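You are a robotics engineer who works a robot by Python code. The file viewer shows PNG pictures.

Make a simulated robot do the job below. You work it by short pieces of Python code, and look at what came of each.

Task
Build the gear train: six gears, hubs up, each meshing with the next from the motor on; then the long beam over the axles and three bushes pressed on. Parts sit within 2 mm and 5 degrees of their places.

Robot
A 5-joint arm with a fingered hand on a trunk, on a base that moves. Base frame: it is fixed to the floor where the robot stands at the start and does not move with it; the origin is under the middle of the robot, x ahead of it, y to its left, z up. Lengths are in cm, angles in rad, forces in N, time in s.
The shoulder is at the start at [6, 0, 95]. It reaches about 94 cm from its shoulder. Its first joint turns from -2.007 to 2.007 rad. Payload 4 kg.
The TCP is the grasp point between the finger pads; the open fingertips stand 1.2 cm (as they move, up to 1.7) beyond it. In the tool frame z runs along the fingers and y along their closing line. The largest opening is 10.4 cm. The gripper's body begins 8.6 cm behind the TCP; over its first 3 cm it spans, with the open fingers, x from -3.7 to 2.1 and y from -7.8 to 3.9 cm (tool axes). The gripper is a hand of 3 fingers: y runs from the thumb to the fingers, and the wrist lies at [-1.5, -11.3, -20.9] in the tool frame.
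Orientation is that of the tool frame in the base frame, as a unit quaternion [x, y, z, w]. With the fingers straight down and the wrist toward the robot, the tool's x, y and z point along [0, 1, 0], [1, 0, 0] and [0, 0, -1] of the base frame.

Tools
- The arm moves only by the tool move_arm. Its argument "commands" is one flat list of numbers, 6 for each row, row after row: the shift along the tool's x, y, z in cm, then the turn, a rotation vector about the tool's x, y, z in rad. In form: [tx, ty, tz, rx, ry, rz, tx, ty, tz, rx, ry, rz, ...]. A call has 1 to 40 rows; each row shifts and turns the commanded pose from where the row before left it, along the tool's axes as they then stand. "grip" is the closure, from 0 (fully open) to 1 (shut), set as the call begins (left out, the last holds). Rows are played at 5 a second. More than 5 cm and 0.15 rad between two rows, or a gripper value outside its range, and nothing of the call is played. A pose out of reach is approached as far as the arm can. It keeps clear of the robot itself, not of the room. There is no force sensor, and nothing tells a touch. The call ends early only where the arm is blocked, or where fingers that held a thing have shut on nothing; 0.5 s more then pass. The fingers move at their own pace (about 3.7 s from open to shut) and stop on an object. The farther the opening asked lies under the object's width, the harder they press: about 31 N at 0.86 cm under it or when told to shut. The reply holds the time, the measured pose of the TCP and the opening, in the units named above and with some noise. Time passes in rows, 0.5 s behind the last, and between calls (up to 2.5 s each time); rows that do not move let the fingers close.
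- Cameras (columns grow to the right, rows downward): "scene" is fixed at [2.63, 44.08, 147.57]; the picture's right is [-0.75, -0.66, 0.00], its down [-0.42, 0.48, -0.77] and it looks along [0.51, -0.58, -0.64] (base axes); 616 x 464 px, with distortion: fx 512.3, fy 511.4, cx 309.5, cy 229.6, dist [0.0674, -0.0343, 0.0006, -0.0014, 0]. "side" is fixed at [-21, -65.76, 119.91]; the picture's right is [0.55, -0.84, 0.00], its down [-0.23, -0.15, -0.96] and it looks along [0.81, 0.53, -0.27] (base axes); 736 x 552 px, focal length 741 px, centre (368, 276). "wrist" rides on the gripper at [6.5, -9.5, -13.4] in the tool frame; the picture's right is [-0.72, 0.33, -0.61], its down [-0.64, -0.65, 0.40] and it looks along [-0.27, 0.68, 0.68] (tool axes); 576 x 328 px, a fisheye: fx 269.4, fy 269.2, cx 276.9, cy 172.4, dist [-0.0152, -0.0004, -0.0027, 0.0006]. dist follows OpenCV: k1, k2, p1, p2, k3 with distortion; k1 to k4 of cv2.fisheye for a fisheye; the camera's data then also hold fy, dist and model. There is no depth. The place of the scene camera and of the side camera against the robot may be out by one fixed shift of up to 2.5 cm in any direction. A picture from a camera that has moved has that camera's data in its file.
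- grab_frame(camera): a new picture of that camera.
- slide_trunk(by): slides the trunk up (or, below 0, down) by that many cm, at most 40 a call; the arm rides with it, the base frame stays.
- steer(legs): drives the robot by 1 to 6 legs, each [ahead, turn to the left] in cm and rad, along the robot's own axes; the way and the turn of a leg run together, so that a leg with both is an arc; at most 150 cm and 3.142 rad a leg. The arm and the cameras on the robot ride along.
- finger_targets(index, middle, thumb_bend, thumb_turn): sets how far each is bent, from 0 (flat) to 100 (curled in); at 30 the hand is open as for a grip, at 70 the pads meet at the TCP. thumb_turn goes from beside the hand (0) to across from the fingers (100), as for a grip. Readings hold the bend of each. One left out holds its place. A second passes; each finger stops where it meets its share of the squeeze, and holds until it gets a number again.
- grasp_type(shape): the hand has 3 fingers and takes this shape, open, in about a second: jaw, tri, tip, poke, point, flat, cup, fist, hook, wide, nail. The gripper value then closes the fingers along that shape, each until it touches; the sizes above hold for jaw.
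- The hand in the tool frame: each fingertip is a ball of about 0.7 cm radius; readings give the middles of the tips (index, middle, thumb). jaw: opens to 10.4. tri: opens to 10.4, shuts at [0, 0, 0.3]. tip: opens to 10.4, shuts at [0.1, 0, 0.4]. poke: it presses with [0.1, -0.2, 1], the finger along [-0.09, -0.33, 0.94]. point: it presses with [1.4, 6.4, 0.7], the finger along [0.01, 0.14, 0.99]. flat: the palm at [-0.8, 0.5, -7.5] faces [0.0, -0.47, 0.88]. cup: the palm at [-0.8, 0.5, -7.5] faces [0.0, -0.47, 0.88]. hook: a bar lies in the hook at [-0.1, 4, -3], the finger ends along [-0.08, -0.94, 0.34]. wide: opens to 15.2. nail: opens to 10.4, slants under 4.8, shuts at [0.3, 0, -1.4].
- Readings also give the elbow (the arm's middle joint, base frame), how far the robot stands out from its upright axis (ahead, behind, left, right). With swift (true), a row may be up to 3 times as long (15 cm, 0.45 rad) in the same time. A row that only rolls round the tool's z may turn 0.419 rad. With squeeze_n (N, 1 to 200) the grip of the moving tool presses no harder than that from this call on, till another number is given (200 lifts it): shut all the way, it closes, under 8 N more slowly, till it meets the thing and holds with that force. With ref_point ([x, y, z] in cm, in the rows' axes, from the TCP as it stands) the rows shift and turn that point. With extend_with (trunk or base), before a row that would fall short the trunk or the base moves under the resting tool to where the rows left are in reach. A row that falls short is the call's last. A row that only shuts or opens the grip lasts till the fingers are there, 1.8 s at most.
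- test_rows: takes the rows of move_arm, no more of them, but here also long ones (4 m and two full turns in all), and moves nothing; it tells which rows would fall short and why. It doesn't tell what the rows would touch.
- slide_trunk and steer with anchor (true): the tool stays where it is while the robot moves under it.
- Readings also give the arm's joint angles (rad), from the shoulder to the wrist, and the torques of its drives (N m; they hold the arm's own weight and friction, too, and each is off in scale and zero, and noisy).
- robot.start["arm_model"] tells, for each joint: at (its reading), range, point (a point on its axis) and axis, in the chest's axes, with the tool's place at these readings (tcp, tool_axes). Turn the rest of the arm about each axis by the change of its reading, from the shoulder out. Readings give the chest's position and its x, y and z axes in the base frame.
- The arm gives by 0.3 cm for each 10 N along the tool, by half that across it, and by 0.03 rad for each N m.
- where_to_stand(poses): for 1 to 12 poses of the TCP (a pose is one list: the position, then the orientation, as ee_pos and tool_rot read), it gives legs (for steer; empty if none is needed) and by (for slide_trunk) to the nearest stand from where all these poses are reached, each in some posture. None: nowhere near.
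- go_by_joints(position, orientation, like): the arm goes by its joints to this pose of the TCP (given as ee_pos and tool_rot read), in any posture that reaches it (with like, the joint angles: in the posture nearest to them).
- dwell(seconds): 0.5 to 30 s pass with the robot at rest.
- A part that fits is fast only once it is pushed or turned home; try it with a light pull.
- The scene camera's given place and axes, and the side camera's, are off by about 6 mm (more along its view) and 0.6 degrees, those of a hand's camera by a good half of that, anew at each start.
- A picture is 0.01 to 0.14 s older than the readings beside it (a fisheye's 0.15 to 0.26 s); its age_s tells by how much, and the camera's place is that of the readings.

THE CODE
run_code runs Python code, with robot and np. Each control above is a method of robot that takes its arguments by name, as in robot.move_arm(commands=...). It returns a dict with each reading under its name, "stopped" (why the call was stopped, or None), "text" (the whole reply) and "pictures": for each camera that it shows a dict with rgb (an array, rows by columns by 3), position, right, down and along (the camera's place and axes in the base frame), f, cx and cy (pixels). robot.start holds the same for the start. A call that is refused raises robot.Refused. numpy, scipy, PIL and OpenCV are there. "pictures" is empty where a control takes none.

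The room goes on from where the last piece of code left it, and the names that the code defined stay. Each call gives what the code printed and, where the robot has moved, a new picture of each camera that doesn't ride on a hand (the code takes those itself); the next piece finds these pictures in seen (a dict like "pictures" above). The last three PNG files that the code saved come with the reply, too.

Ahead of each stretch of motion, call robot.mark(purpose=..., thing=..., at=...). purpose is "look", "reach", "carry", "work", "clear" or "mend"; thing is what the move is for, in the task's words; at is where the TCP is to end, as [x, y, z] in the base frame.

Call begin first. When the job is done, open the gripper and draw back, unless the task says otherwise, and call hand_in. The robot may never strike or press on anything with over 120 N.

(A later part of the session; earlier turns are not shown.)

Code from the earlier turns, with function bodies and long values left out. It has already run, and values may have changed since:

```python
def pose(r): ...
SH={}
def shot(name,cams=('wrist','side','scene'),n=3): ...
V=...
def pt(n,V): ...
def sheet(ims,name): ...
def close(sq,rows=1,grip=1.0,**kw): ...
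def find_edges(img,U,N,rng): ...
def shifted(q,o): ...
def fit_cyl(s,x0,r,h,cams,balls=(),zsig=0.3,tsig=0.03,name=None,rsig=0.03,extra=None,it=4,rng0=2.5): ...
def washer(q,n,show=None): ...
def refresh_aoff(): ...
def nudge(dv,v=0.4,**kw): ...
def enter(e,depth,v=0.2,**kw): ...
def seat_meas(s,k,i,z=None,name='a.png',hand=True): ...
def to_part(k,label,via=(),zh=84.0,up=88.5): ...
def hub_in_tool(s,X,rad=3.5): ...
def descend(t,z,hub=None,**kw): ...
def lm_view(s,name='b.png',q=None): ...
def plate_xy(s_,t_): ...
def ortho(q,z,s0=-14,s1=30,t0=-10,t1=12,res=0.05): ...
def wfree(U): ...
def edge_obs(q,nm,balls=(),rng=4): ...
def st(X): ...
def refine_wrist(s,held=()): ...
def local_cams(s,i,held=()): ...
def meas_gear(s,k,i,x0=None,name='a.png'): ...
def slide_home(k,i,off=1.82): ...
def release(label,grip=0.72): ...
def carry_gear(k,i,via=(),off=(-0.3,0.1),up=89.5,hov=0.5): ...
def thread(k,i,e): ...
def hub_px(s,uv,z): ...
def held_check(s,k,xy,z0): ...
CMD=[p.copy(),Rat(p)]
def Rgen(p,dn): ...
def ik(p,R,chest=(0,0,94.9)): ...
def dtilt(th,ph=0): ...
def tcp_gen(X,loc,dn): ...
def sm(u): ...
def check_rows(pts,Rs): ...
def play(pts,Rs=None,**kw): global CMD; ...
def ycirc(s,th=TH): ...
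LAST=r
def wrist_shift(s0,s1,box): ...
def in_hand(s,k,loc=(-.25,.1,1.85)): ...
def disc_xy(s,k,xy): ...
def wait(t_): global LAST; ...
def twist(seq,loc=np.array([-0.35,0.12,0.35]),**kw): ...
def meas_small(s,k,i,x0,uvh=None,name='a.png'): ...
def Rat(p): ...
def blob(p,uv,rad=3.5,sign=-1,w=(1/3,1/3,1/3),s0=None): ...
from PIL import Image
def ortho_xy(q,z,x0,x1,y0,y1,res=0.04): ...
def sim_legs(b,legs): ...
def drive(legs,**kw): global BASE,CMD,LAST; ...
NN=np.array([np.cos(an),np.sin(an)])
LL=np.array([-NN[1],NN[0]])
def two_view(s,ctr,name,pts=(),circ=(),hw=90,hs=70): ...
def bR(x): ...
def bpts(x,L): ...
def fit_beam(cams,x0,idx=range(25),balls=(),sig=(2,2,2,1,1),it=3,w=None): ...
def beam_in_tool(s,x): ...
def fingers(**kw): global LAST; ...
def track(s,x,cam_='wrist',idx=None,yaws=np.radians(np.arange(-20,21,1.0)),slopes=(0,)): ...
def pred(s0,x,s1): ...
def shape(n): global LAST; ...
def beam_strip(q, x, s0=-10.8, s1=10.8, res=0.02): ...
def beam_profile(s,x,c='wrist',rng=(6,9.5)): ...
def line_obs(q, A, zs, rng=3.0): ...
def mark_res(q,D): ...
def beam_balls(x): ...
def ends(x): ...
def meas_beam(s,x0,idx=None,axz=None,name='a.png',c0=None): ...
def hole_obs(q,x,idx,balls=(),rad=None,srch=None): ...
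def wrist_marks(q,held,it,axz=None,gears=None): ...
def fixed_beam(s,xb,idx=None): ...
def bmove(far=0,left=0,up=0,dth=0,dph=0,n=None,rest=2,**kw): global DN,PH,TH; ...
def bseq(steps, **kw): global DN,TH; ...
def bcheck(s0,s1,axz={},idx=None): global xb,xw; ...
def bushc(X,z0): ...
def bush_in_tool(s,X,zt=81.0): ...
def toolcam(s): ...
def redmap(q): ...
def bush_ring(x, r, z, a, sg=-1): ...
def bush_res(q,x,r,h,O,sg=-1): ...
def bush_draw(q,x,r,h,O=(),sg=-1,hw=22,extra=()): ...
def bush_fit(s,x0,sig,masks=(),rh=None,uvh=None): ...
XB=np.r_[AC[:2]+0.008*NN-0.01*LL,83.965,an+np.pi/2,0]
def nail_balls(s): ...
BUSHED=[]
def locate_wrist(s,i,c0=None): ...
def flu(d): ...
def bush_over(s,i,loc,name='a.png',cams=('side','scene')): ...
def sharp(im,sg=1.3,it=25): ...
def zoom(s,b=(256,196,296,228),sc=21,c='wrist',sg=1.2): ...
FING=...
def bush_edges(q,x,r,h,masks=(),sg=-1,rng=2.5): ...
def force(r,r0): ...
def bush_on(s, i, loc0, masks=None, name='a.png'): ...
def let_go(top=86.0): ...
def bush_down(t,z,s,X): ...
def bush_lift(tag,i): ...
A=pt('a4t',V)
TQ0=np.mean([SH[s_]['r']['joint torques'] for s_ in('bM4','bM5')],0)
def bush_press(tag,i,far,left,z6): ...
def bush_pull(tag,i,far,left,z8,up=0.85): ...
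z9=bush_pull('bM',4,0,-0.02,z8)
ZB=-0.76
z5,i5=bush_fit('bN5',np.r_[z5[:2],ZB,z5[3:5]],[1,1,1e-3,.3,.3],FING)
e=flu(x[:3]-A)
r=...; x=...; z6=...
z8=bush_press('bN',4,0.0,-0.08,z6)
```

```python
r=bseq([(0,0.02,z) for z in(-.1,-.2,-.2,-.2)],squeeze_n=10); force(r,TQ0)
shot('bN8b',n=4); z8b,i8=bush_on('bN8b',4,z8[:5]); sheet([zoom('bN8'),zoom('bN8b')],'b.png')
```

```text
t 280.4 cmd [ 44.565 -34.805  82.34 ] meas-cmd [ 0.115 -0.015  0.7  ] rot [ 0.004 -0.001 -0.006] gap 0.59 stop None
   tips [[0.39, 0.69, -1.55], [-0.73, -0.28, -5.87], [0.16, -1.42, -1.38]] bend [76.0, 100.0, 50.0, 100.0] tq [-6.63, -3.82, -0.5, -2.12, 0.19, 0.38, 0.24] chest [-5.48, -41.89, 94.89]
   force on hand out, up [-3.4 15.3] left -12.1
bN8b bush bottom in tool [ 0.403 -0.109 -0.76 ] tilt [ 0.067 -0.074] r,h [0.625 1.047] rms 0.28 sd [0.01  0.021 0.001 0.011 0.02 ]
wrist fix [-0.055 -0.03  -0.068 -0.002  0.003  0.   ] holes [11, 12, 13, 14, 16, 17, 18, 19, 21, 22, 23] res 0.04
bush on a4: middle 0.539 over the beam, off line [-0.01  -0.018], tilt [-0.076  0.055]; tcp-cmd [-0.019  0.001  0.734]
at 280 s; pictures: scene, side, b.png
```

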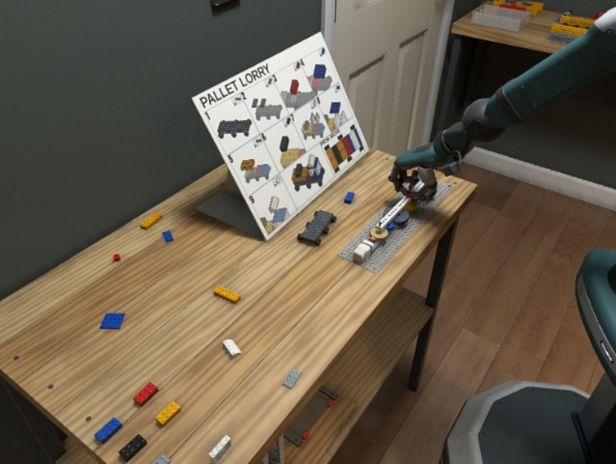

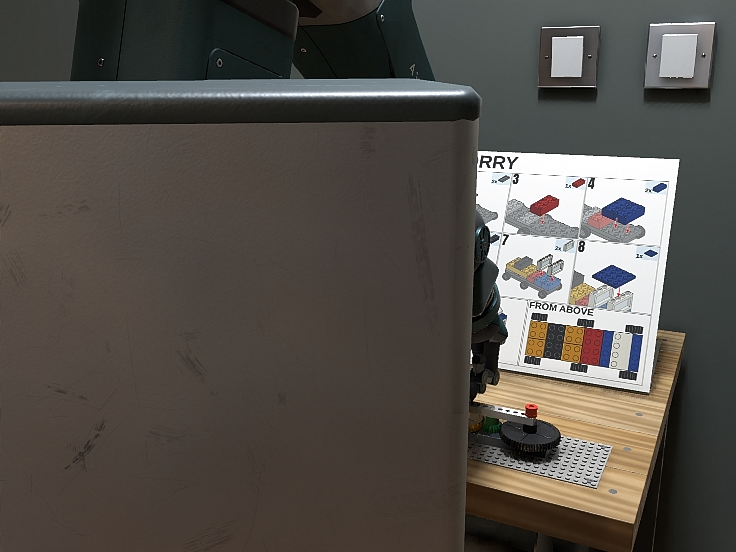

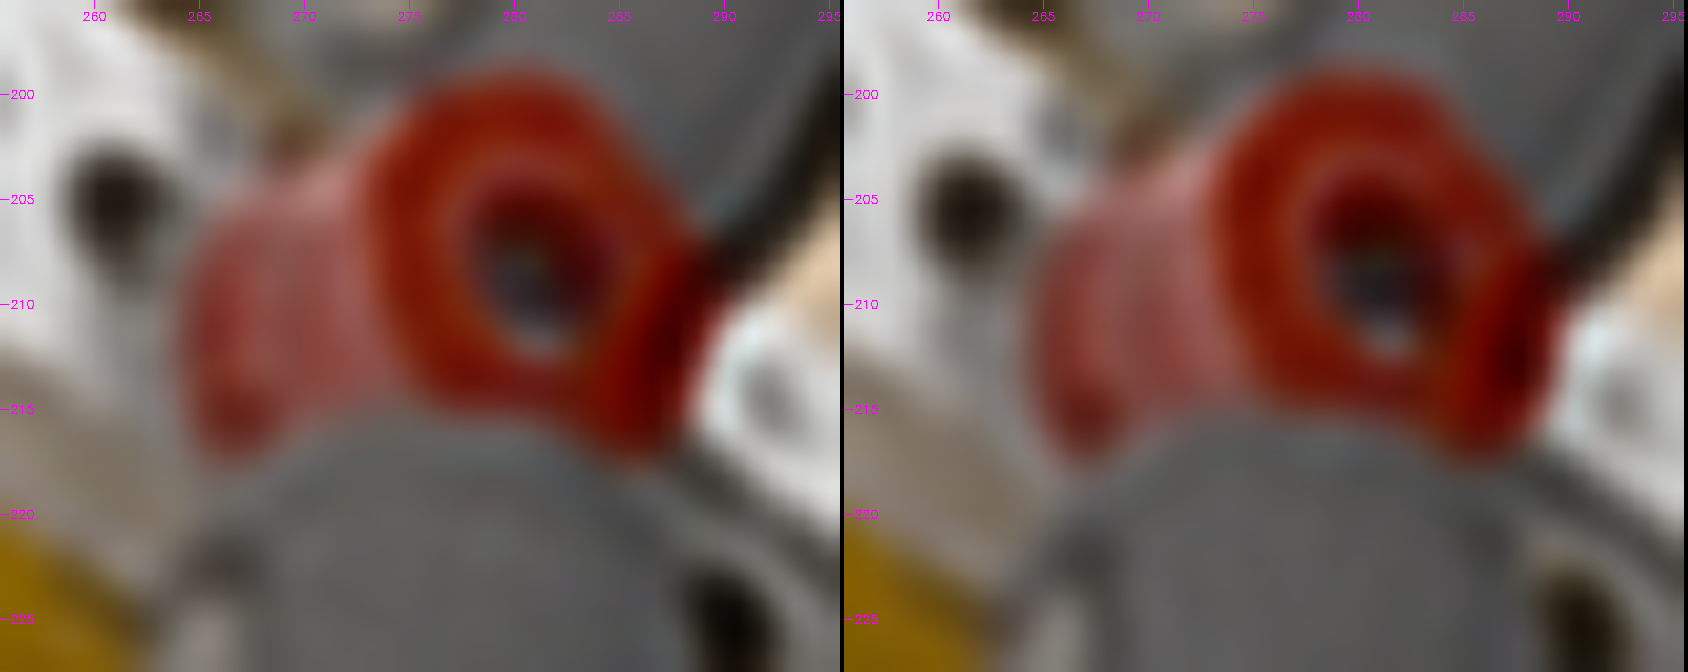

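```python
robot.mark(purpose='work',thing='bush',at=[CMD[0][0],CMD[0][1],CMD[0][2]+1.03])
z9=bush_pull('bN',4,0,0.02,z8b,up=1.03)
```

```text
t 281.9 cmd [ 44.563 -34.785  83.37 ] meas-cmd [-0.063  0.165  0.11 ] rot [ 0.006  0.006 -0.004] gap 0.38 stop None
   tips [[0.39, 0.7, -1.28], [-0.73, -0.28, -5.87], [0.19, -1.34, -1.6]] bend [75.0, 100.0, 50.0, 100.0] tq [-3.87, -10.97, -0.65, -8.11, 0.19, -1.27, 0.24] chest [-5.28, -41.85, 95.03]
   force on hand out, up [-2.7 -1.1] left -6.0
bN9 bush bottom in tool [ 0.358 -0.194 -0.76 ] tilt [0.078 0.019] r,h [0.625 1.047] rms 0.54 sd [0.012 0.027 0.001 0.014 0.03 ]
wrist fix [ 0.034 -0.012 -0.146 -0.001  0.004 -0.   ] holes [11, 12, 13, 14, 16, 17, 18, 19, 21, 22, 23] res 0.04
bush on a4: middle 0.752 over the beam, off line [0.006 0.01 ], tilt [0.023 0.073]; tcp-cmd [-0.032  0.086 -0.   ]
at 282 s; pictures: scene, side, b.png
```

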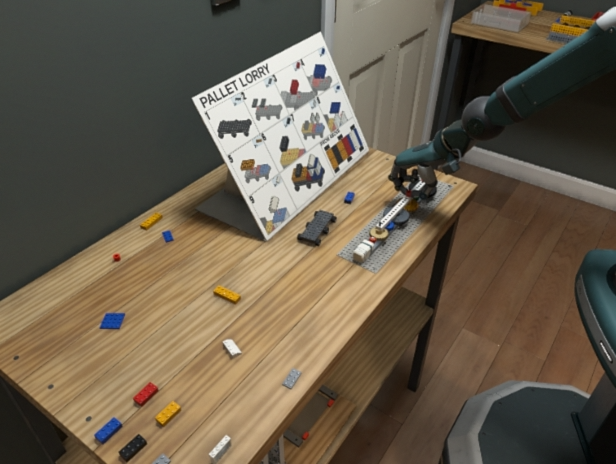

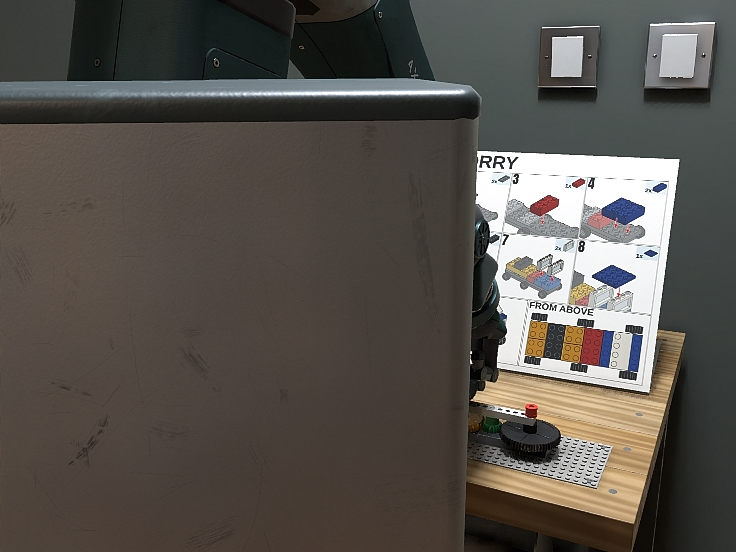

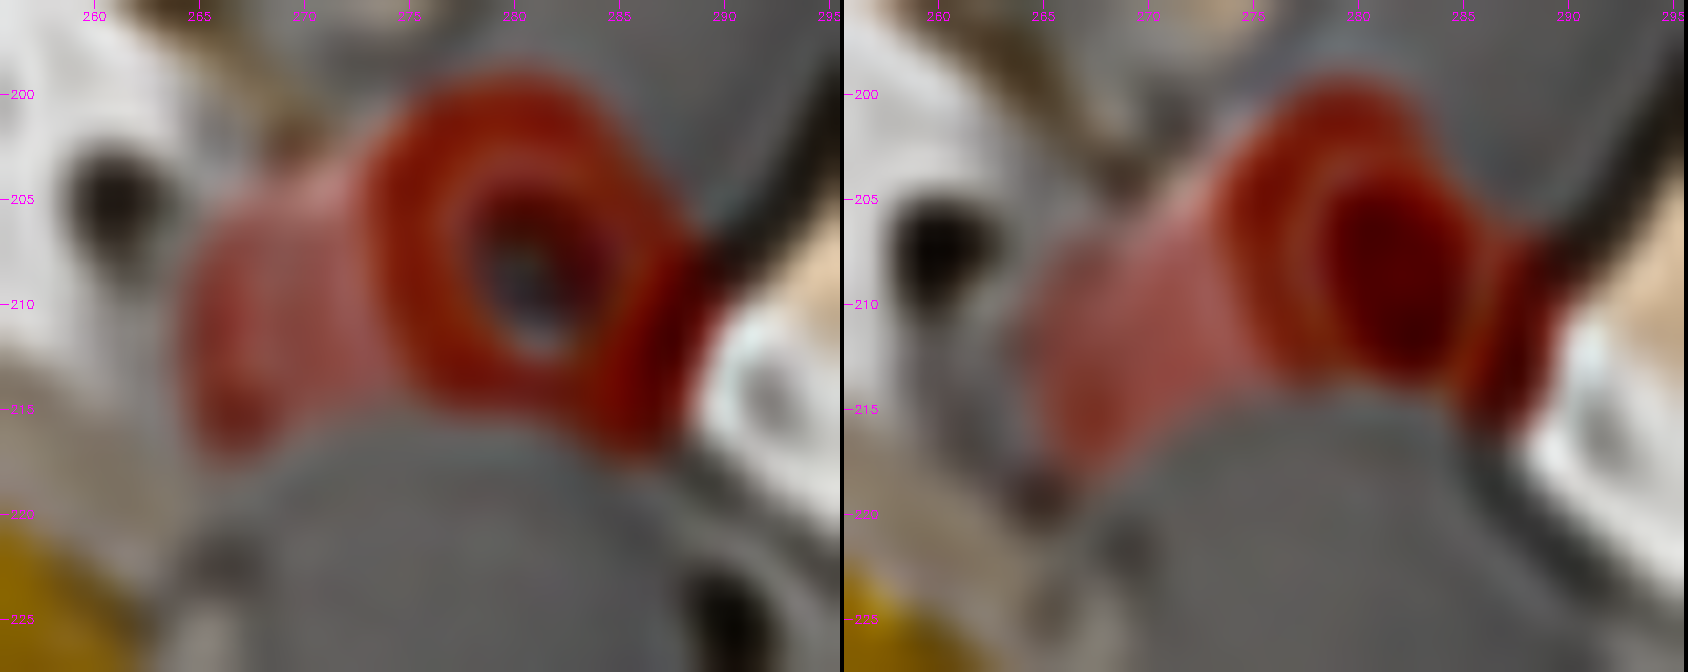

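```python
print([k for k in SH if k[0]=='b'])
for i in range(1,7): print(i,pt(f'a{i}t',V))
print(XB,NN,LL)
print(SH['bN9'].keys())
```

```text
['blue0', 'blue1', 'blue2', 'blue3', 'blue4', 'blue_m', 'blue_s', 'black0', 'black1', 'black2', 'black3', 'black4', 'black_m', 'black_s', 'bm0', 'bm1', 'bm2', 'bm3', 'bm4', 'bm5', 'bm6', 'bm7', 'bm8', 'bm9', 'bm10', 'bR0', 'bR1', 'bR2', 'bR3', 'bR4', 'bR5', 'bR6', 'bR7', 'bR8', 'bR9', 'bR10', 'bM0', 'bM1', 'bM2', 'bM3', 'bM4', 'bM5', 'bM6', 'bM7', 'bM8', 'bM9', 'bN5', 'bN6', 'bN7', 'bN8', 'bN8b', 'bN9']
1 [ 43.025 -22.366  84.827]
2 [ 43.358 -25.549  83.92 ]
3 [ 43.776 -29.527  83.92 ]
4 [ 44.277 -34.301  84.827]
5 [ 44.61  -37.483  83.92 ]
6 [ 45.028 -41.462  84.827]
[ 44.035 -31.923  83.965   1.675   0.   ] [0.995 0.104] [-0.104  0.995]
dict_keys(['wrist', 'side', 'scene', 'r', 'cmd', 'q', 'c'])
at 282 s; pictures: none, as the robot has not moved
```

```python
for s in ['bR4','bR5','bR6','bR7','bR8','bR9','bR10','bM4','bM5','bM6','bM7','bM8','bM9','bN5','bN6','bN7','bN8','bN8b','bN9']:
    r=SH[s]['r']; p,R=pose(r)
    print(s,'t',round(r['time'],1) if 'time' in r else '', 'cmd',SH[s]['cmd'][0],'d',(p-SH[s]['cmd'][0]).round(2),'tq',r['joint torques'],'tips',r.get('fingertips'), 'chest',r['chest position'])
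print([k for k in LAST.keys()])
rows=[np.hstack([zoom(s,b=(250,190,302,234),sc=9) for s in L]) for L in (['bR6','bR7','bR8','bR9'],['bM6','bM7','bM8','bM9'],['bN6','bN7','bN8b','bN9'])]
Image.fromarray(np.vstack(rows).astype(np.uint8)).save('a.png')
```

```text
bR4 t  cmd [ 45.282 -41.71   84.477] d [ 0.01 -0.06  0.2 ] tq [-0.85, -9.83, -0.52, -6.91, 0.19, -0.53, 0.04] tips [[0.38, 0.7, -1.4], [-0.89, -0.32, -5.67], [0.31, -1.65, -1.49]] chest [-5.42, -41.77, 94.96]
bR5 t  cmd [ 45.327 -41.862  84.197] d [0.17 0.08 0.14] tq [-1.11, -10.2, -0.63, -6.59, 0.23, -0.56, 0.03] tips [[0.38, 0.7, -1.4], [-0.89, -0.32, -5.67], [0.31, -1.65, -1.49]] chest [-5.41, -41.77, 94.96]
bR6 t  cmd [ 45.281 -41.908  83.697] d [0.01 0.02 0.11] tq [-0.7, -10.33, -0.51, -6.34, 0.17, -0.4, -0.01] tips [[0.38, 0.7, -1.4], [-0.89, -0.32, -5.67], [0.25, -1.53, -1.51]] chest [-5.41, -41.77, 94.96]
bR7 t  cmd [ 45.246 -41.856  83.077] d [ 0.07 -0.03  0.38] tq [-1.38, -9.41, -0.57, -5.54, 0.22, -0.24, 0.01] tips [[0.38, 0.7, -1.4], [-0.89, -0.32, -5.67], [0.25, -1.53, -1.51]] chest [-5.43, -41.77, 94.96]
bR8 t  cmd [ 45.235 -41.847  82.627] d [ 0.08 -0.07  0.5 ] tq [-1.79, -6.52, -0.54, -2.61, 0.18, 0.81, 0.0] tips [[0.38, 0.7, -1.4], [-0.81, -0.29, -5.81], [0.25, -1.53, -1.51]] chest [-5.44, -41.78, 94.97]
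bR9 t  cmd [ 45.235 -41.847  83.287] d [ 0.05 -0.09  0.28] tq [-1.32, -10.69, -0.65, -6.0, 0.2, -0.14, 0.06] tips [[0.37, 0.72, -1.35], [-0.81, -0.29, -5.81], [0.27, -1.46, -1.53]] chest [-5.38, -41.78, 94.96]
bR10 t  cmd [ 45.275 -41.843  83.537] d [ 0.21  0.07 -0.05] tq [-1.37, -12.85, -0.52, -7.88, 0.15, -1.03, 0.09] tips [[0.57, 0.67, -1.27], [-0.91, -0.21, -5.92], [0.22, -1.51, -1.55]] chest [-5.39, -41.79, 94.96]
bM4 t  cmd [ 44.63  -34.751  84.377] d [ 0.18 -0.07  0.04] tq [-1.27, -10.31, -0.56, -6.64, 0.21, -0.67, 0.03] tips [[0.36, 0.71, -1.43], [-0.9, -0.26, -5.48], [0.29, -1.53, -1.45]] chest [-5.42, -41.77, 94.96]
bM5 t  cmd [ 44.506 -34.713  84.247] d [0.18 0.   0.16] tq [-1.03, -9.64, -0.66, -6.99, 0.18, -0.5, 0.04] tips [[0.36, 0.71, -1.43], [-0.9, -0.26, -5.48], [0.29, -1.53, -1.45]] chest [-5.41, -41.77, 94.96]
bM6 t  cmd [ 44.522 -34.722  83.697] d [0.25 0.11 0.15] tq [-1.35, -9.63, -0.68, -6.01, 0.21, -0.38, 0.03] tips [[0.36, 0.71, -1.43], [-0.9, -0.26, -5.48], [0.29, -1.53, -1.45]] chest [-5.41, -41.77, 94.96]
bM7 t  cmd [ 44.528 -34.782  83.077] d [ 0.19 -0.05  0.36] tq [-1.33, -9.18, -0.5, -4.93, 0.16, 0.21, 0.0] tips [[0.4, 0.54, -1.26], [-0.93, -0.33, -5.3], [0.29, -1.53, -1.45]] chest [-5.4, -41.77, 94.96]
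bM8 t  cmd [ 44.528 -34.782  82.627] d [ 0.08 -0.05  0.56] tq [-6.03, -5.92, -0.67, -2.58, 0.2, 0.54, 0.23] tips [[0.38, 0.71, -1.4], [-0.85, -0.2, -5.81], [0.21, -1.4, -1.52]] chest [-5.55, -41.95, 94.9]
bM9 t  cmd [ 44.53  -34.802  83.477] d [0.17 0.07 0.13] tq [-2.25, -10.6, -0.48, -6.44, 0.19, -0.5, 0.14] tips [[0.32, 0.72, -1.21], [-0.85, -0.2, -5.81], [0.21, -1.4, -1.52]] chest [-5.27, -41.81, 94.96]
bN5 t  cmd [ 44.574 -34.736  84.217] d [ 0.1  -0.1   0.12] tq [-1.03, -10.13, -0.44, -6.55, 0.18, -0.58, 0.04] tips [[0.38, 0.58, -1.36], [-0.93, -0.44, -5.4], [0.16, -1.56, -1.49]] chest [-5.28, -41.79, 94.96]
bN6 t  cmd [ 44.559 -34.745  83.61 ] d [ 0.1  -0.08  0.19] tq [-1.5, -9.28, -0.68, -6.15, 0.21, -0.35, 0.06] tips [[0.38, 0.58, -1.36], [-0.93, -0.44, -5.4], [0.16, -1.56, -1.49]] chest [-5.27, -41.8, 94.96]
bN7 t  cmd [ 44.567 -34.825  82.99 ] d [0.07 0.06 0.2 ] tq [-2.62, -8.35, -0.52, -4.57, 0.19, 0.05, 0.07] tips [[0.38, 0.58, -1.36], [-0.91, -0.27, -5.62], [0.26, -1.56, -1.52]] chest [-5.3, -41.82, 94.97]
bN8 t  cmd [ 44.567 -34.825  82.54 ] d [ 0.14 -0.02  0.51] tq [-4.26, -5.53, -0.55, -3.59, 0.18, 0.12, 0.16] tips [[0.39, 0.69, -1.55], [-0.86, -0.35, -5.91], [0.35, -1.39, -1.46]] chest [-5.48, -41.85, 94.9]
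bN8b t  cmd [ 44.565 -34.805  82.34 ] d [ 0.12 -0.02  0.7 ] tq [-6.63, -3.82, -0.5, -2.12, 0.19, 0.38, 0.24] tips [[0.39, 0.69, -1.55], [-0.73, -0.28, -5.87], [0.16, -1.42, -1.38]] chest [-5.48, -41.89, 94.89]
bN9 t  cmd [ 44.563 -34.785  83.37 ] d [-0.06  0.16  0.11] tq [-3.87, -10.97, -0.65, -8.11, 0.19, -1.27, 0.24] tips [[0.39, 0.7, -1.28], [-0.73, -0.28, -5.87], [0.19, -1.34, -1.6]] chest [-5.28, -41.85, 95.03]
['stopped', 'text', 't', 'ee_pos', 'tool_rot', 'finger_gap', 'shape', 'bend', 'fingertips', 'joint angles', 'joint torques', 'elbow', "joints allow a turn about the tool's z of", 'trunk travel left (down, up)', 'robot x, y, heading', 'stands out', 'chest position', 'chest axes', 'pictures']
at 282 s; pictures: a.png
```

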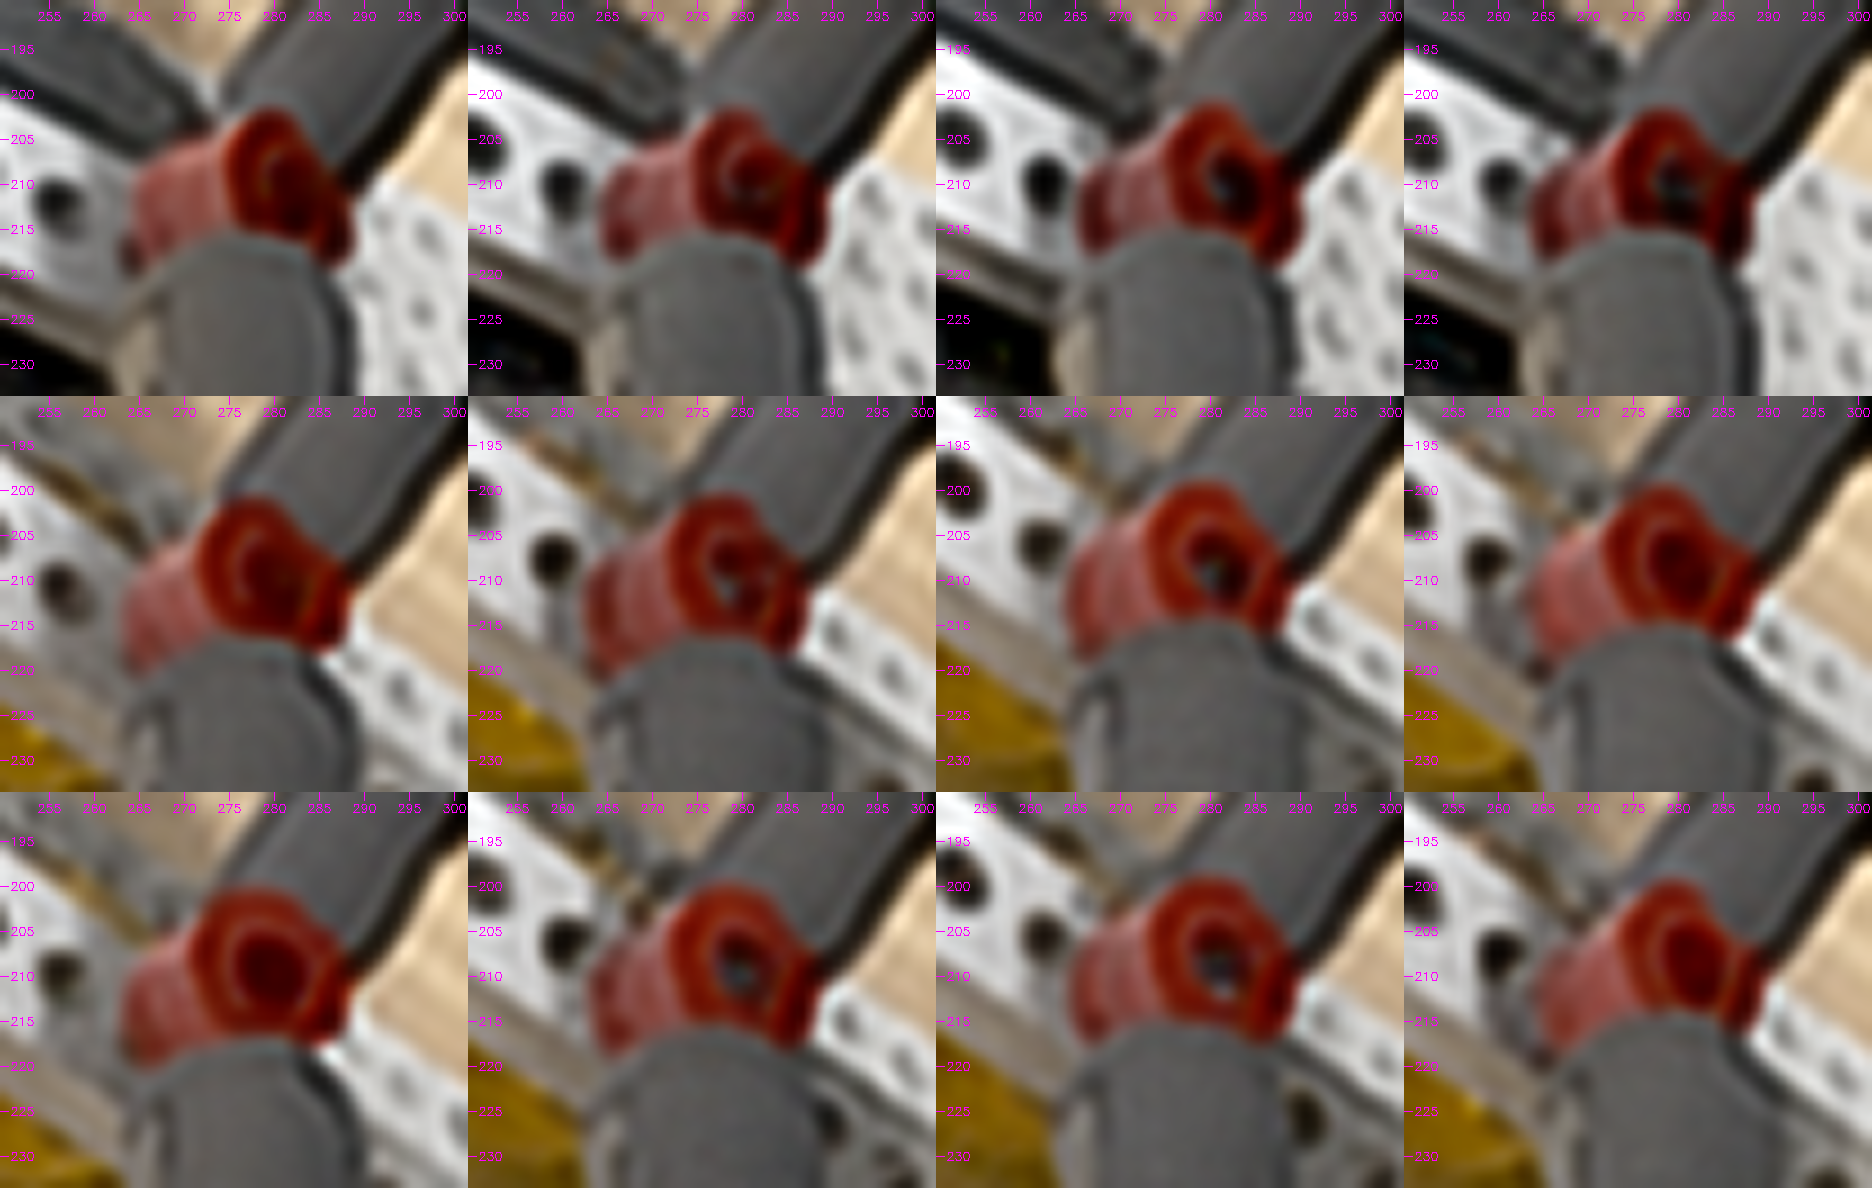

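```python
for s in ['bR3','bR5','bR6','bR7','bR8','bR9','bR10','bM3','bM5','bM6','bM7','bM8','bM9','bN5']:
    z,_=bush_fit(s,[0.38,-0.3,-0.76,0.03,0],[1,1,1e-3,.3,.3],FING)
B0=BUSHED[:]; BUSHED[:]=[]
for s in ['bR7','bR8','bR9','bR10']:
    bush_on(s,6,np.array([0.35,-0.3,-0.76,0.0,0])); print('   tcp z',SH[s]['cmd'][0][2])
BUSHED[:]=B0
```

```text
bR3 bush bottom in tool [ 0.339 -0.489 -0.76 ] tilt [0.047 0.137] r,h [0.625 1.047] rms 0.23 sd [0.01  0.018 0.001 0.012 0.021]
bR5 bush bottom in tool [ 0.374 -0.459 -0.76 ] tilt [0.055 0.071] r,h [0.625 1.047] rms 0.36 sd [0.012 0.023 0.001 0.014 0.024]
bR6 bush bottom in tool [ 0.391 -0.332 -0.76 ] tilt [-0.059  0.089] r,h [0.625 1.047] rms 0.25 sd [0.01  0.021 0.001 0.012 0.02 ]
bR7 bush bottom in tool [ 0.376 -0.328 -0.76 ] tilt [-0.034  0.065] r,h [0.625 1.047] rms 0.21 sd [0.01  0.02  0.001 0.011 0.021]
bR8 bush bottom in tool [ 0.3   -0.251 -0.76 ] tilt [0.021 0.019] r,h [0.625 1.047] rms 0.22 sd [0.01  0.022 0.001 0.011 0.022]
bR9 bush bottom in tool [ 0.403 -0.363 -0.76 ] tilt [0.01  0.036] r,h [0.625 1.047] rms 0.36 sd [0.01  0.021 0.001 0.011 0.022]
bR10 bush bottom in tool [ 0.429 -0.562 -0.76 ] tilt [0.024 0.085] r,h [0.625 1.047] rms 0.34 sd [0.011 0.02  0.001 0.012 0.024]
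bM3 bush bottom in tool [ 0.462 -0.385 -0.76 ] tilt [0.036 0.071] r,h [0.625 1.047] rms 0.36 sd [0.01  0.019 0.001 0.013 0.022]
bM5 bush bottom in tool [ 0.468 -0.371 -0.76 ] tilt [0.015 0.043] r,h [0.625 1.047] rms 0.38 sd [0.01  0.02  0.001 0.012 0.021]
bM6 bush bottom in tool [ 0.368 -0.322 -0.76 ] tilt [ 0.137 -0.014] r,h [0.625 1.047] rms 0.2 sd [0.01  0.021 0.001 0.011 0.021]
bM7 bush bottom in tool [ 0.49  -0.387 -0.76 ] tilt [0.028 0.087] r,h [0.625 1.047] rms 0.34 sd [0.01  0.018 0.001 0.012 0.02 ]
bM8 bush bottom in tool [ 0.42  -0.162 -0.76 ] tilt [ 0.07  -0.038] r,h [0.625 1.047] rms 0.2 sd [0.011 0.022 0.001 0.011 0.02 ]
bM9 bush bottom in tool [ 0.382 -0.142 -0.76 ] tilt [ 0.13  -0.089] r,h [0.625 1.047] rms 0.36 sd [0.012 0.026 0.001 0.012 0.023]
bN5 bush bottom in tool [ 0.49  -0.281 -0.76 ] tilt [ 0.009 -0.03 ] r,h [0.625 1.047] rms 0.6 sd [0.012 0.024 0.001 0.015 0.024]
bR7 bush bottom in tool [ 0.376 -0.328 -0.76 ] tilt [-0.034  0.065] r,h [0.625 1.047] rms 0.21 sd [0.01  0.02  0.001 0.011 0.021]
wrist fix [ 0.047 -0.092 -0.111 -0.001  0.004  0.   ] holes [2, 3, 4, 6, 7, 8, 10, 11, 12, 13, 14, 16, 17, 18, 19] res 0.04
bush on a6: middle 0.670 over the beam, off line [0.002 0.003], tilt [ 0.069 -0.045]; tcp-cmd [ 0.041 -0.003  0.252]
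   tcp z 83.07655587640868
bR8 bush bottom in tool [ 0.3   -0.251 -0.76 ] tilt [0.021 0.019] r,h [0.625 1.047] rms 0.22 sd [0.01  0.022 0.001 0.011 0.022]
wrist fix [ 0.019 -0.037 -0.071 -0.002  0.004  0.001] holes [2, 3, 4, 6, 7, 8, 10, 11, 12, 13, 14, 16, 17, 18, 19] res 0.04
bush on a6: middle 0.558 over the beam, off line [0.004 0.005], tilt [0.027 0.014]; tcp-cmd [ 0.069 -0.004  0.507]
   tcp z 82.62655587640867
bR9 bush bottom in tool [ 0.403 -0.363 -0.76 ] tilt [0.01  0.036] r,h [0.625 1.047] rms 0.35 sd [0.01  0.021 0.001 0.011 0.022]
wrist fix [ 0.002 -0.08   0.024 -0.002  0.004  0.001] holes [2, 3, 4, 6, 7, 8, 10, 11, 12, 13, 14, 16, 17, 18, 19] res 0.02
bush on a6: middle 0.541 over the beam, off line [0.007 0.009], tilt [0.045 0.002]; tcp-cmd [-0.003  0.032  0.065]
   tcp z 83.28655587640867
bR10 bush bottom in tool [ 0.429 -0.562 -0.76 ] tilt [0.024 0.085] r,h [0.625 1.047] rms 0.34 sd [0.011 0.02  0.001 0.012 0.024]
wrist fix [ 0.055 -0.157 -0.087 -0.001  0.004 -0.   ] holes [2, 3, 4, 6, 7, 8, 10, 11, 12, 13, 14, 16, 17, 18, 19] res 0.06
bush on a6: middle 0.536 over the beam, off line [0.006 0.008], tilt [0.095 0.009]; tcp-cmd [ 0.037  0.046 -0.056]
   tcp z 83.53655587640867
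at 282 s; pictures: none, as the robot has not moved
```

```python
p=CMD[0].copy(); g=p+np.r_[0.0*NN+0.10*LL,0.15]
robot.mark(purpose='mend',thing='bush',at=list(g))
r=play([p,p,p+(g-p)*0.5,g,g,g],grip=0.79,squeeze_n=5); force(r,TQ0)
shot('bP0',n=5); z0,i0=bush_on('bP0',4,np.array([0.4,-0.5,-0.76,0,0]))
q,p_,R_=locate_wrist('bP0',4); A=pt('a4t',V); print('axle at beam top in tool',R_.T@(np.r_[A[:2],XB[2]]-p_))
sheet([zoom('bN9',b=(250,190,302,234),sc=16),zoom('bP0',b=(250,190,302,234),sc=16)],'b.png'); sheet([i0],'a.png')
```

```text
t 283.9 cmd [ 44.552 -34.685  83.52 ] meas-cmd [0.148 0.245 0.1  ] rot [ 0.003  0.006 -0.003] gap 2.3 stop None
   tips [[0.25, 1.79, -1.39], [-0.83, -0.29, -4.82], [0.14, -1.84, -1.46]] bend [72.0, 93.0, 50.0, 100.0] tq [-1.09, -9.85, -0.64, -6.63, 0.17, -0.62, 0.03] chest [-5.28, -41.8, 95.03]
   force on hand out, up [-0.4  0.6] left 0.1
bP0 bush bottom in tool [ 0.409 -0.532 -0.76 ] tilt [ 0.061 -0.047] r,h [0.625 1.047] rms 0.16 sd [0.009 0.02  0.001 0.01  0.024]
wrist fix [-0.042  0.046 -0.052 -0.001  0.004  0.   ] holes [11, 12, 13, 14, 16, 17, 18, 19, 21, 22, 23] res 0.05
bush on a4: middle 0.663 over the beam, off line [-0.006 -0.01 ], tilt [-0.042  0.053]; tcp-cmd [0.105 0.065 0.064]
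wrist fix [-0.042  0.046 -0.052 -0.001  0.004  0.   ] holes [11, 12, 13, 14, 16, 17, 18, 19, 21, 22, 23] res 0.05
axle at beam top in tool [ 0.328 -0.363 -0.377]
at 284 s; pictures: scene, side, b.png, a.png
```

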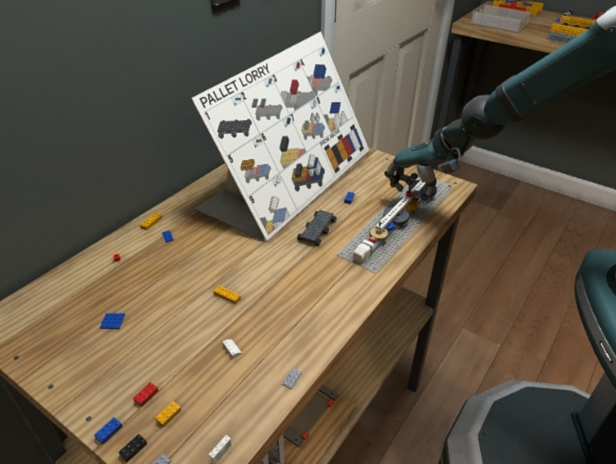

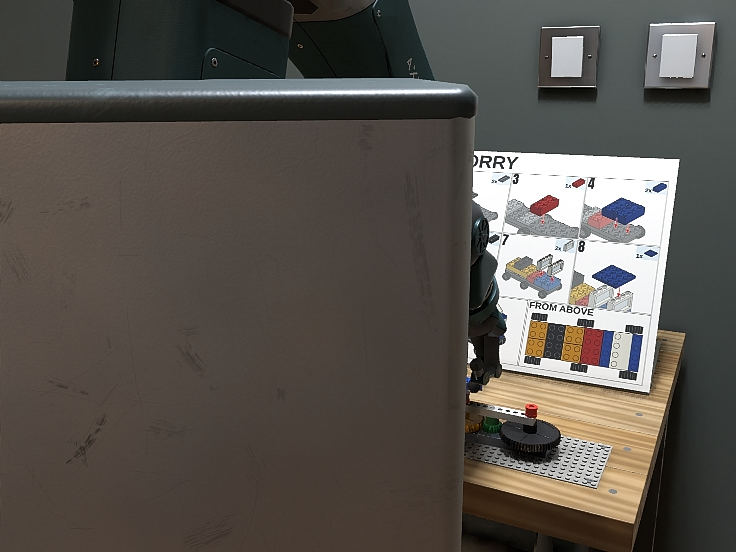

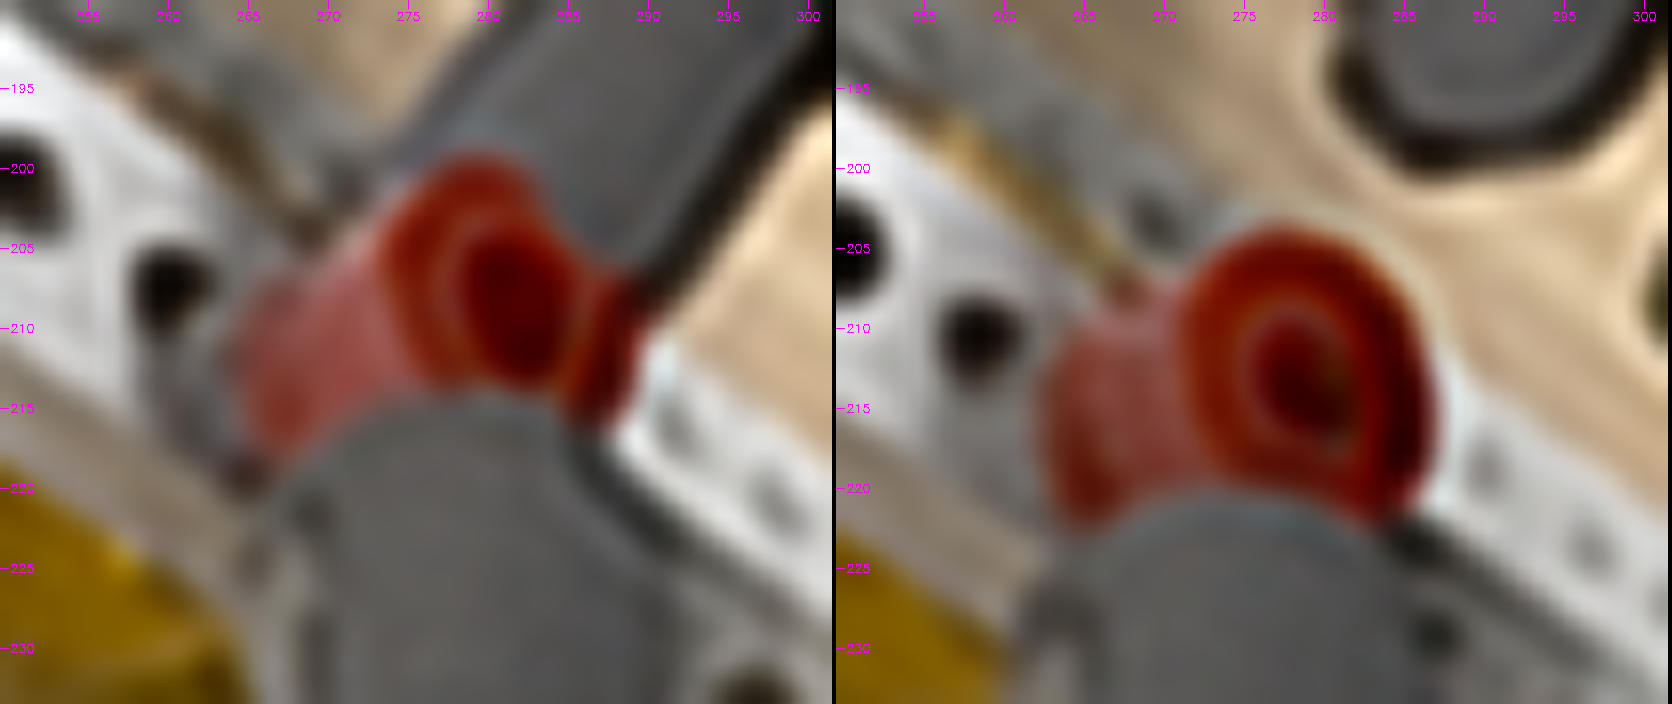

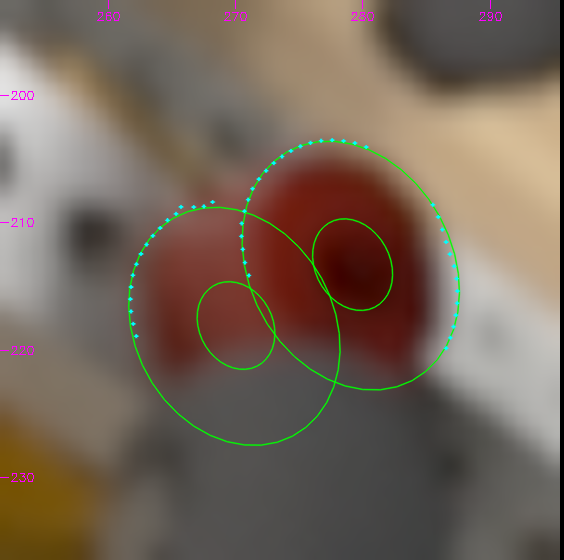

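```python
robot.mark(purpose='work',thing='bush',at=[CMD[0][0],CMD[0][1],CMD[0][2]+0.88])
r=close(5,3); force(r,TQ0); shot('bP1',n=4); z1,i1=bush_on('bP1',4,z0[:5])
ok=0.5<r['finger_gap']<1.3 and np.linalg.norm(z1[:2]-z0[:2])<0.25
if ok:
    r=bseq([(0,0,z) for z in(0.25,0.55,0.8,0.88,0.88,0.88)]); force(r,TQ0)
    shot('bP5',n=5); z5,i5=bush_fit('bP5',z1[:5],[1,1,1e-3,.3,.3],FING)
    sheet([zoom('bP1'),zoom('bP5')],'b.png')
else: sheet([zoom('bP0'),zoom('bP1')],'b.png')
```

```text
t 286.0 cmd [ 44.552 -34.685  83.52 ] meas-cmd [0.118 0.235 0.12 ] rot [ 0.003  0.006 -0.003] gap 0.65 stop None
   tips [[0.39, 0.75, -1.35], [-0.87, -0.27, -5.49], [0.33, -1.54, -1.53]] bend [75.0, 98.0, 50.0, 100.0] tq [-1.37, -9.56, -0.56, -6.74, 0.18, -0.55, 0.06] chest [-5.28, -41.81, 95.03]
   force on hand out, up [-0.4  0.8] left -0.5
bP1 bush bottom in tool [ 0.35 -0.65 -0.76] tilt [0.154 0.202] r,h [0.625 1.047] rms 0.33 sd [0.012 0.018 0.001 0.014 0.028]
wrist fix [-0.04   0.05  -0.065 -0.001  0.004  0.   ] holes [11, 12, 13, 14, 16, 17, 18, 19, 21, 22, 23] res 0.06
bush on a4: middle 0.650 over the beam, off line [-0.023 -0.039], tilt [0.195 0.152]; tcp-cmd [0.063 0.063 0.087]
t 287.3 cmd [ 44.552 -34.685  84.4  ] meas-cmd [0.088 0.055 0.07 ] rot [ 0.003  0.006 -0.003] gap 0.67 stop None
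   tips [[0.39, 0.75, -1.35], [-0.85, -0.35, -5.55], [0.33, -1.54, -1.53]] bend [75.0, 99.0, 50.0, 100.0] tq [-0.93, -9.74, -0.46, -6.61, 0.2, -0.58, 0.03] chest [-5.27, -41.8, 95.03]
   force on hand out, up [-0.3  0.7] left 0.5
bP5 bush bottom in tool [ 0.381 -0.574 -0.76 ] tilt [0.129 0.122] r,h [0.625 1.047] rms 0.42 sd [0.012 0.023 0.001 0.013 0.03 ]
at 287 s; pictures: scene, side, b.png
```

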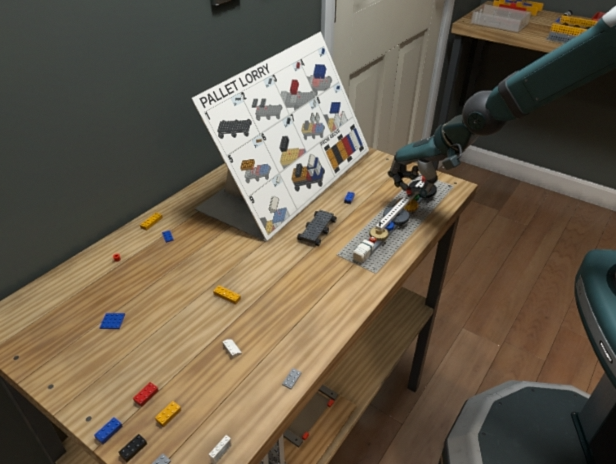

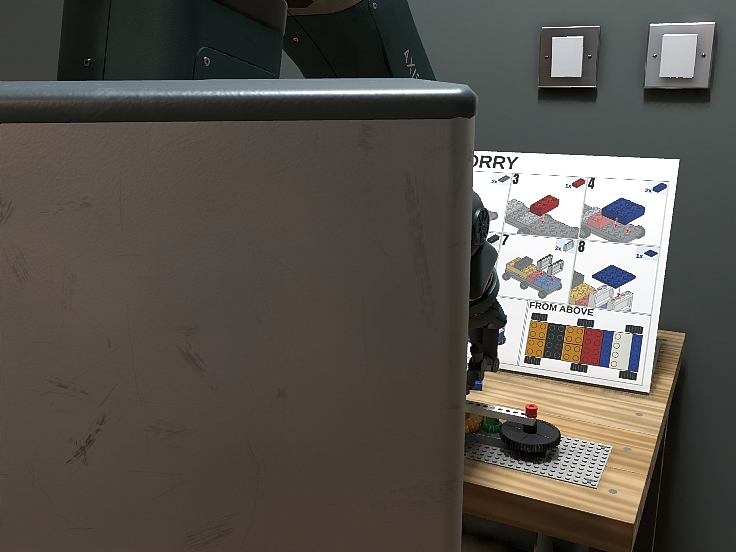

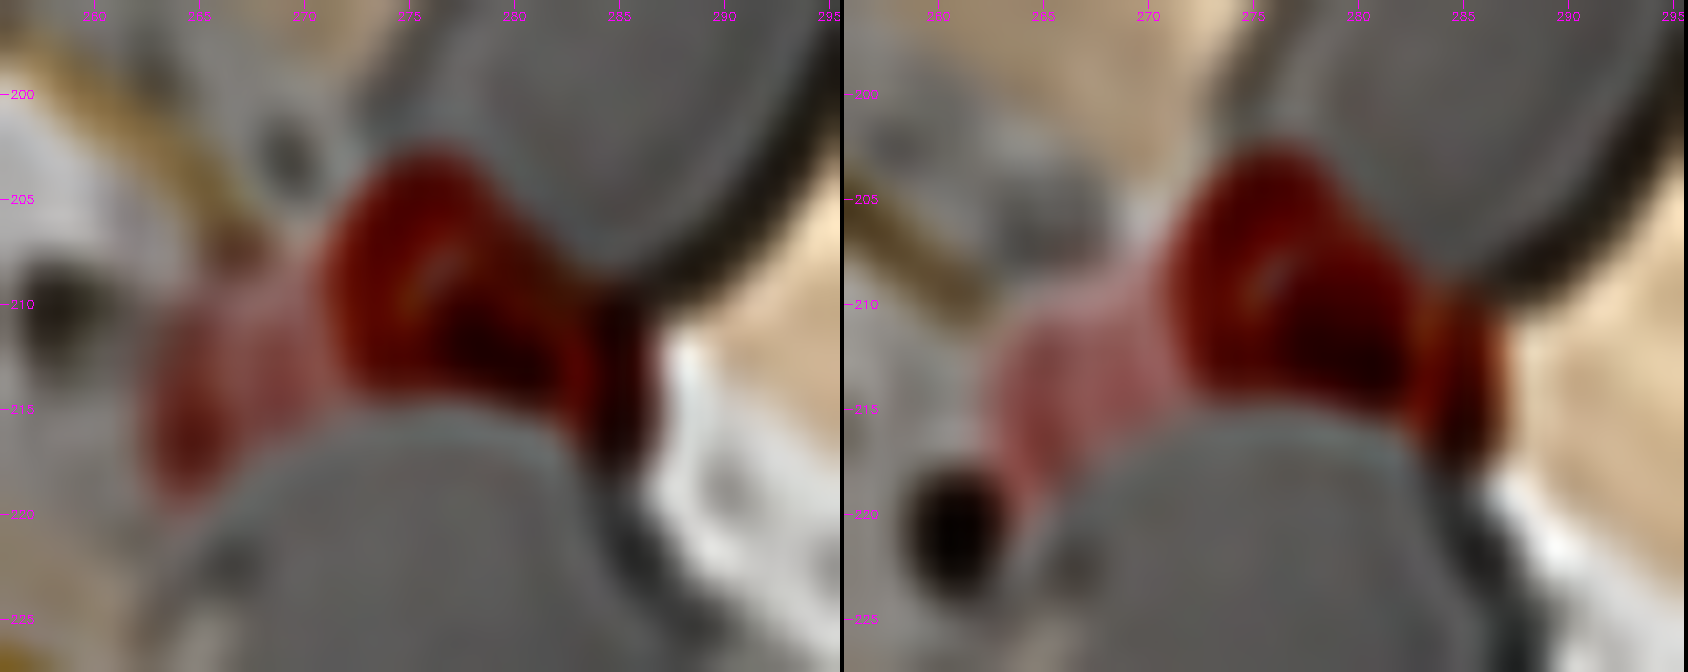

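```python
print(FING)
ZB=-0.5
z5,i5=bush_fit('bP5',[0.3,-0.38,ZB,0.05,0.05],[1,1,1e-3,.3,.3],FING)
z1,i1=bush_fit('bP1',[0.3,-0.38,ZB,0.05,0.05],[1,1,1e-3,.3,.3],FING)
z0,i0=bush_fit('bP0',[0.3,-0.38,ZB,0.05,0.05],[1,1,1e-3,.3,.3],FING)
sheet([i0,i1,i5],'b.png')
x=bush_over('bP5',4,z5[:5],'a.png',cams=('scene',))
```

```text
[array([[280.5, 199. ],
       [281. , 203. ],
       [283. , 206. ],
       [288. , 208.5],
       [290. , 211. ],
       [300. , 200. ],
       [290. , 180. ]], dtype=float32), array([[262. , 220.5],
       [268. , 217.5],
       [273. , 215. ],
       [279. , 214.5],
       [283. , 217. ],
       [285. , 221. ],
       [290. , 221. ],
       [290. , 240. ],
       [262. , 240. ]], dtype=float32)]
bP5 bush bottom in tool [ 0.267 -0.333 -0.5  ] tilt [0.118 0.084] r,h [0.625 1.047] rms 0.37 sd [0.011 0.021 0.001 0.012 0.027]
bP1 bush bottom in tool [ 0.249 -0.4   -0.5  ] tilt [0.128 0.148] r,h [0.625 1.047] rms 0.41 sd [0.012 0.021 0.001 0.014 0.031]
bP0 bush bottom in tool [ 0.291 -0.316 -0.5  ] tilt [ 0.059 -0.051] r,h [0.625 1.047] rms 0.18 sd [0.009 0.019 0.001 0.011 0.023]
wrist fix [ 0.043  0.073  0.016 -0.001  0.004  0.   ] holes [10, 11, 12, 13, 14, 16, 17, 18, 19, 21, 22, 23] res 0.07
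tcp-cmd [0.058 0.071 0.025] bush bottom from axle top (far,left,up) [-0.02  -0.057  0.102] tilt [0.086 0.116]
at 287 s; pictures: b.png, a.png
```

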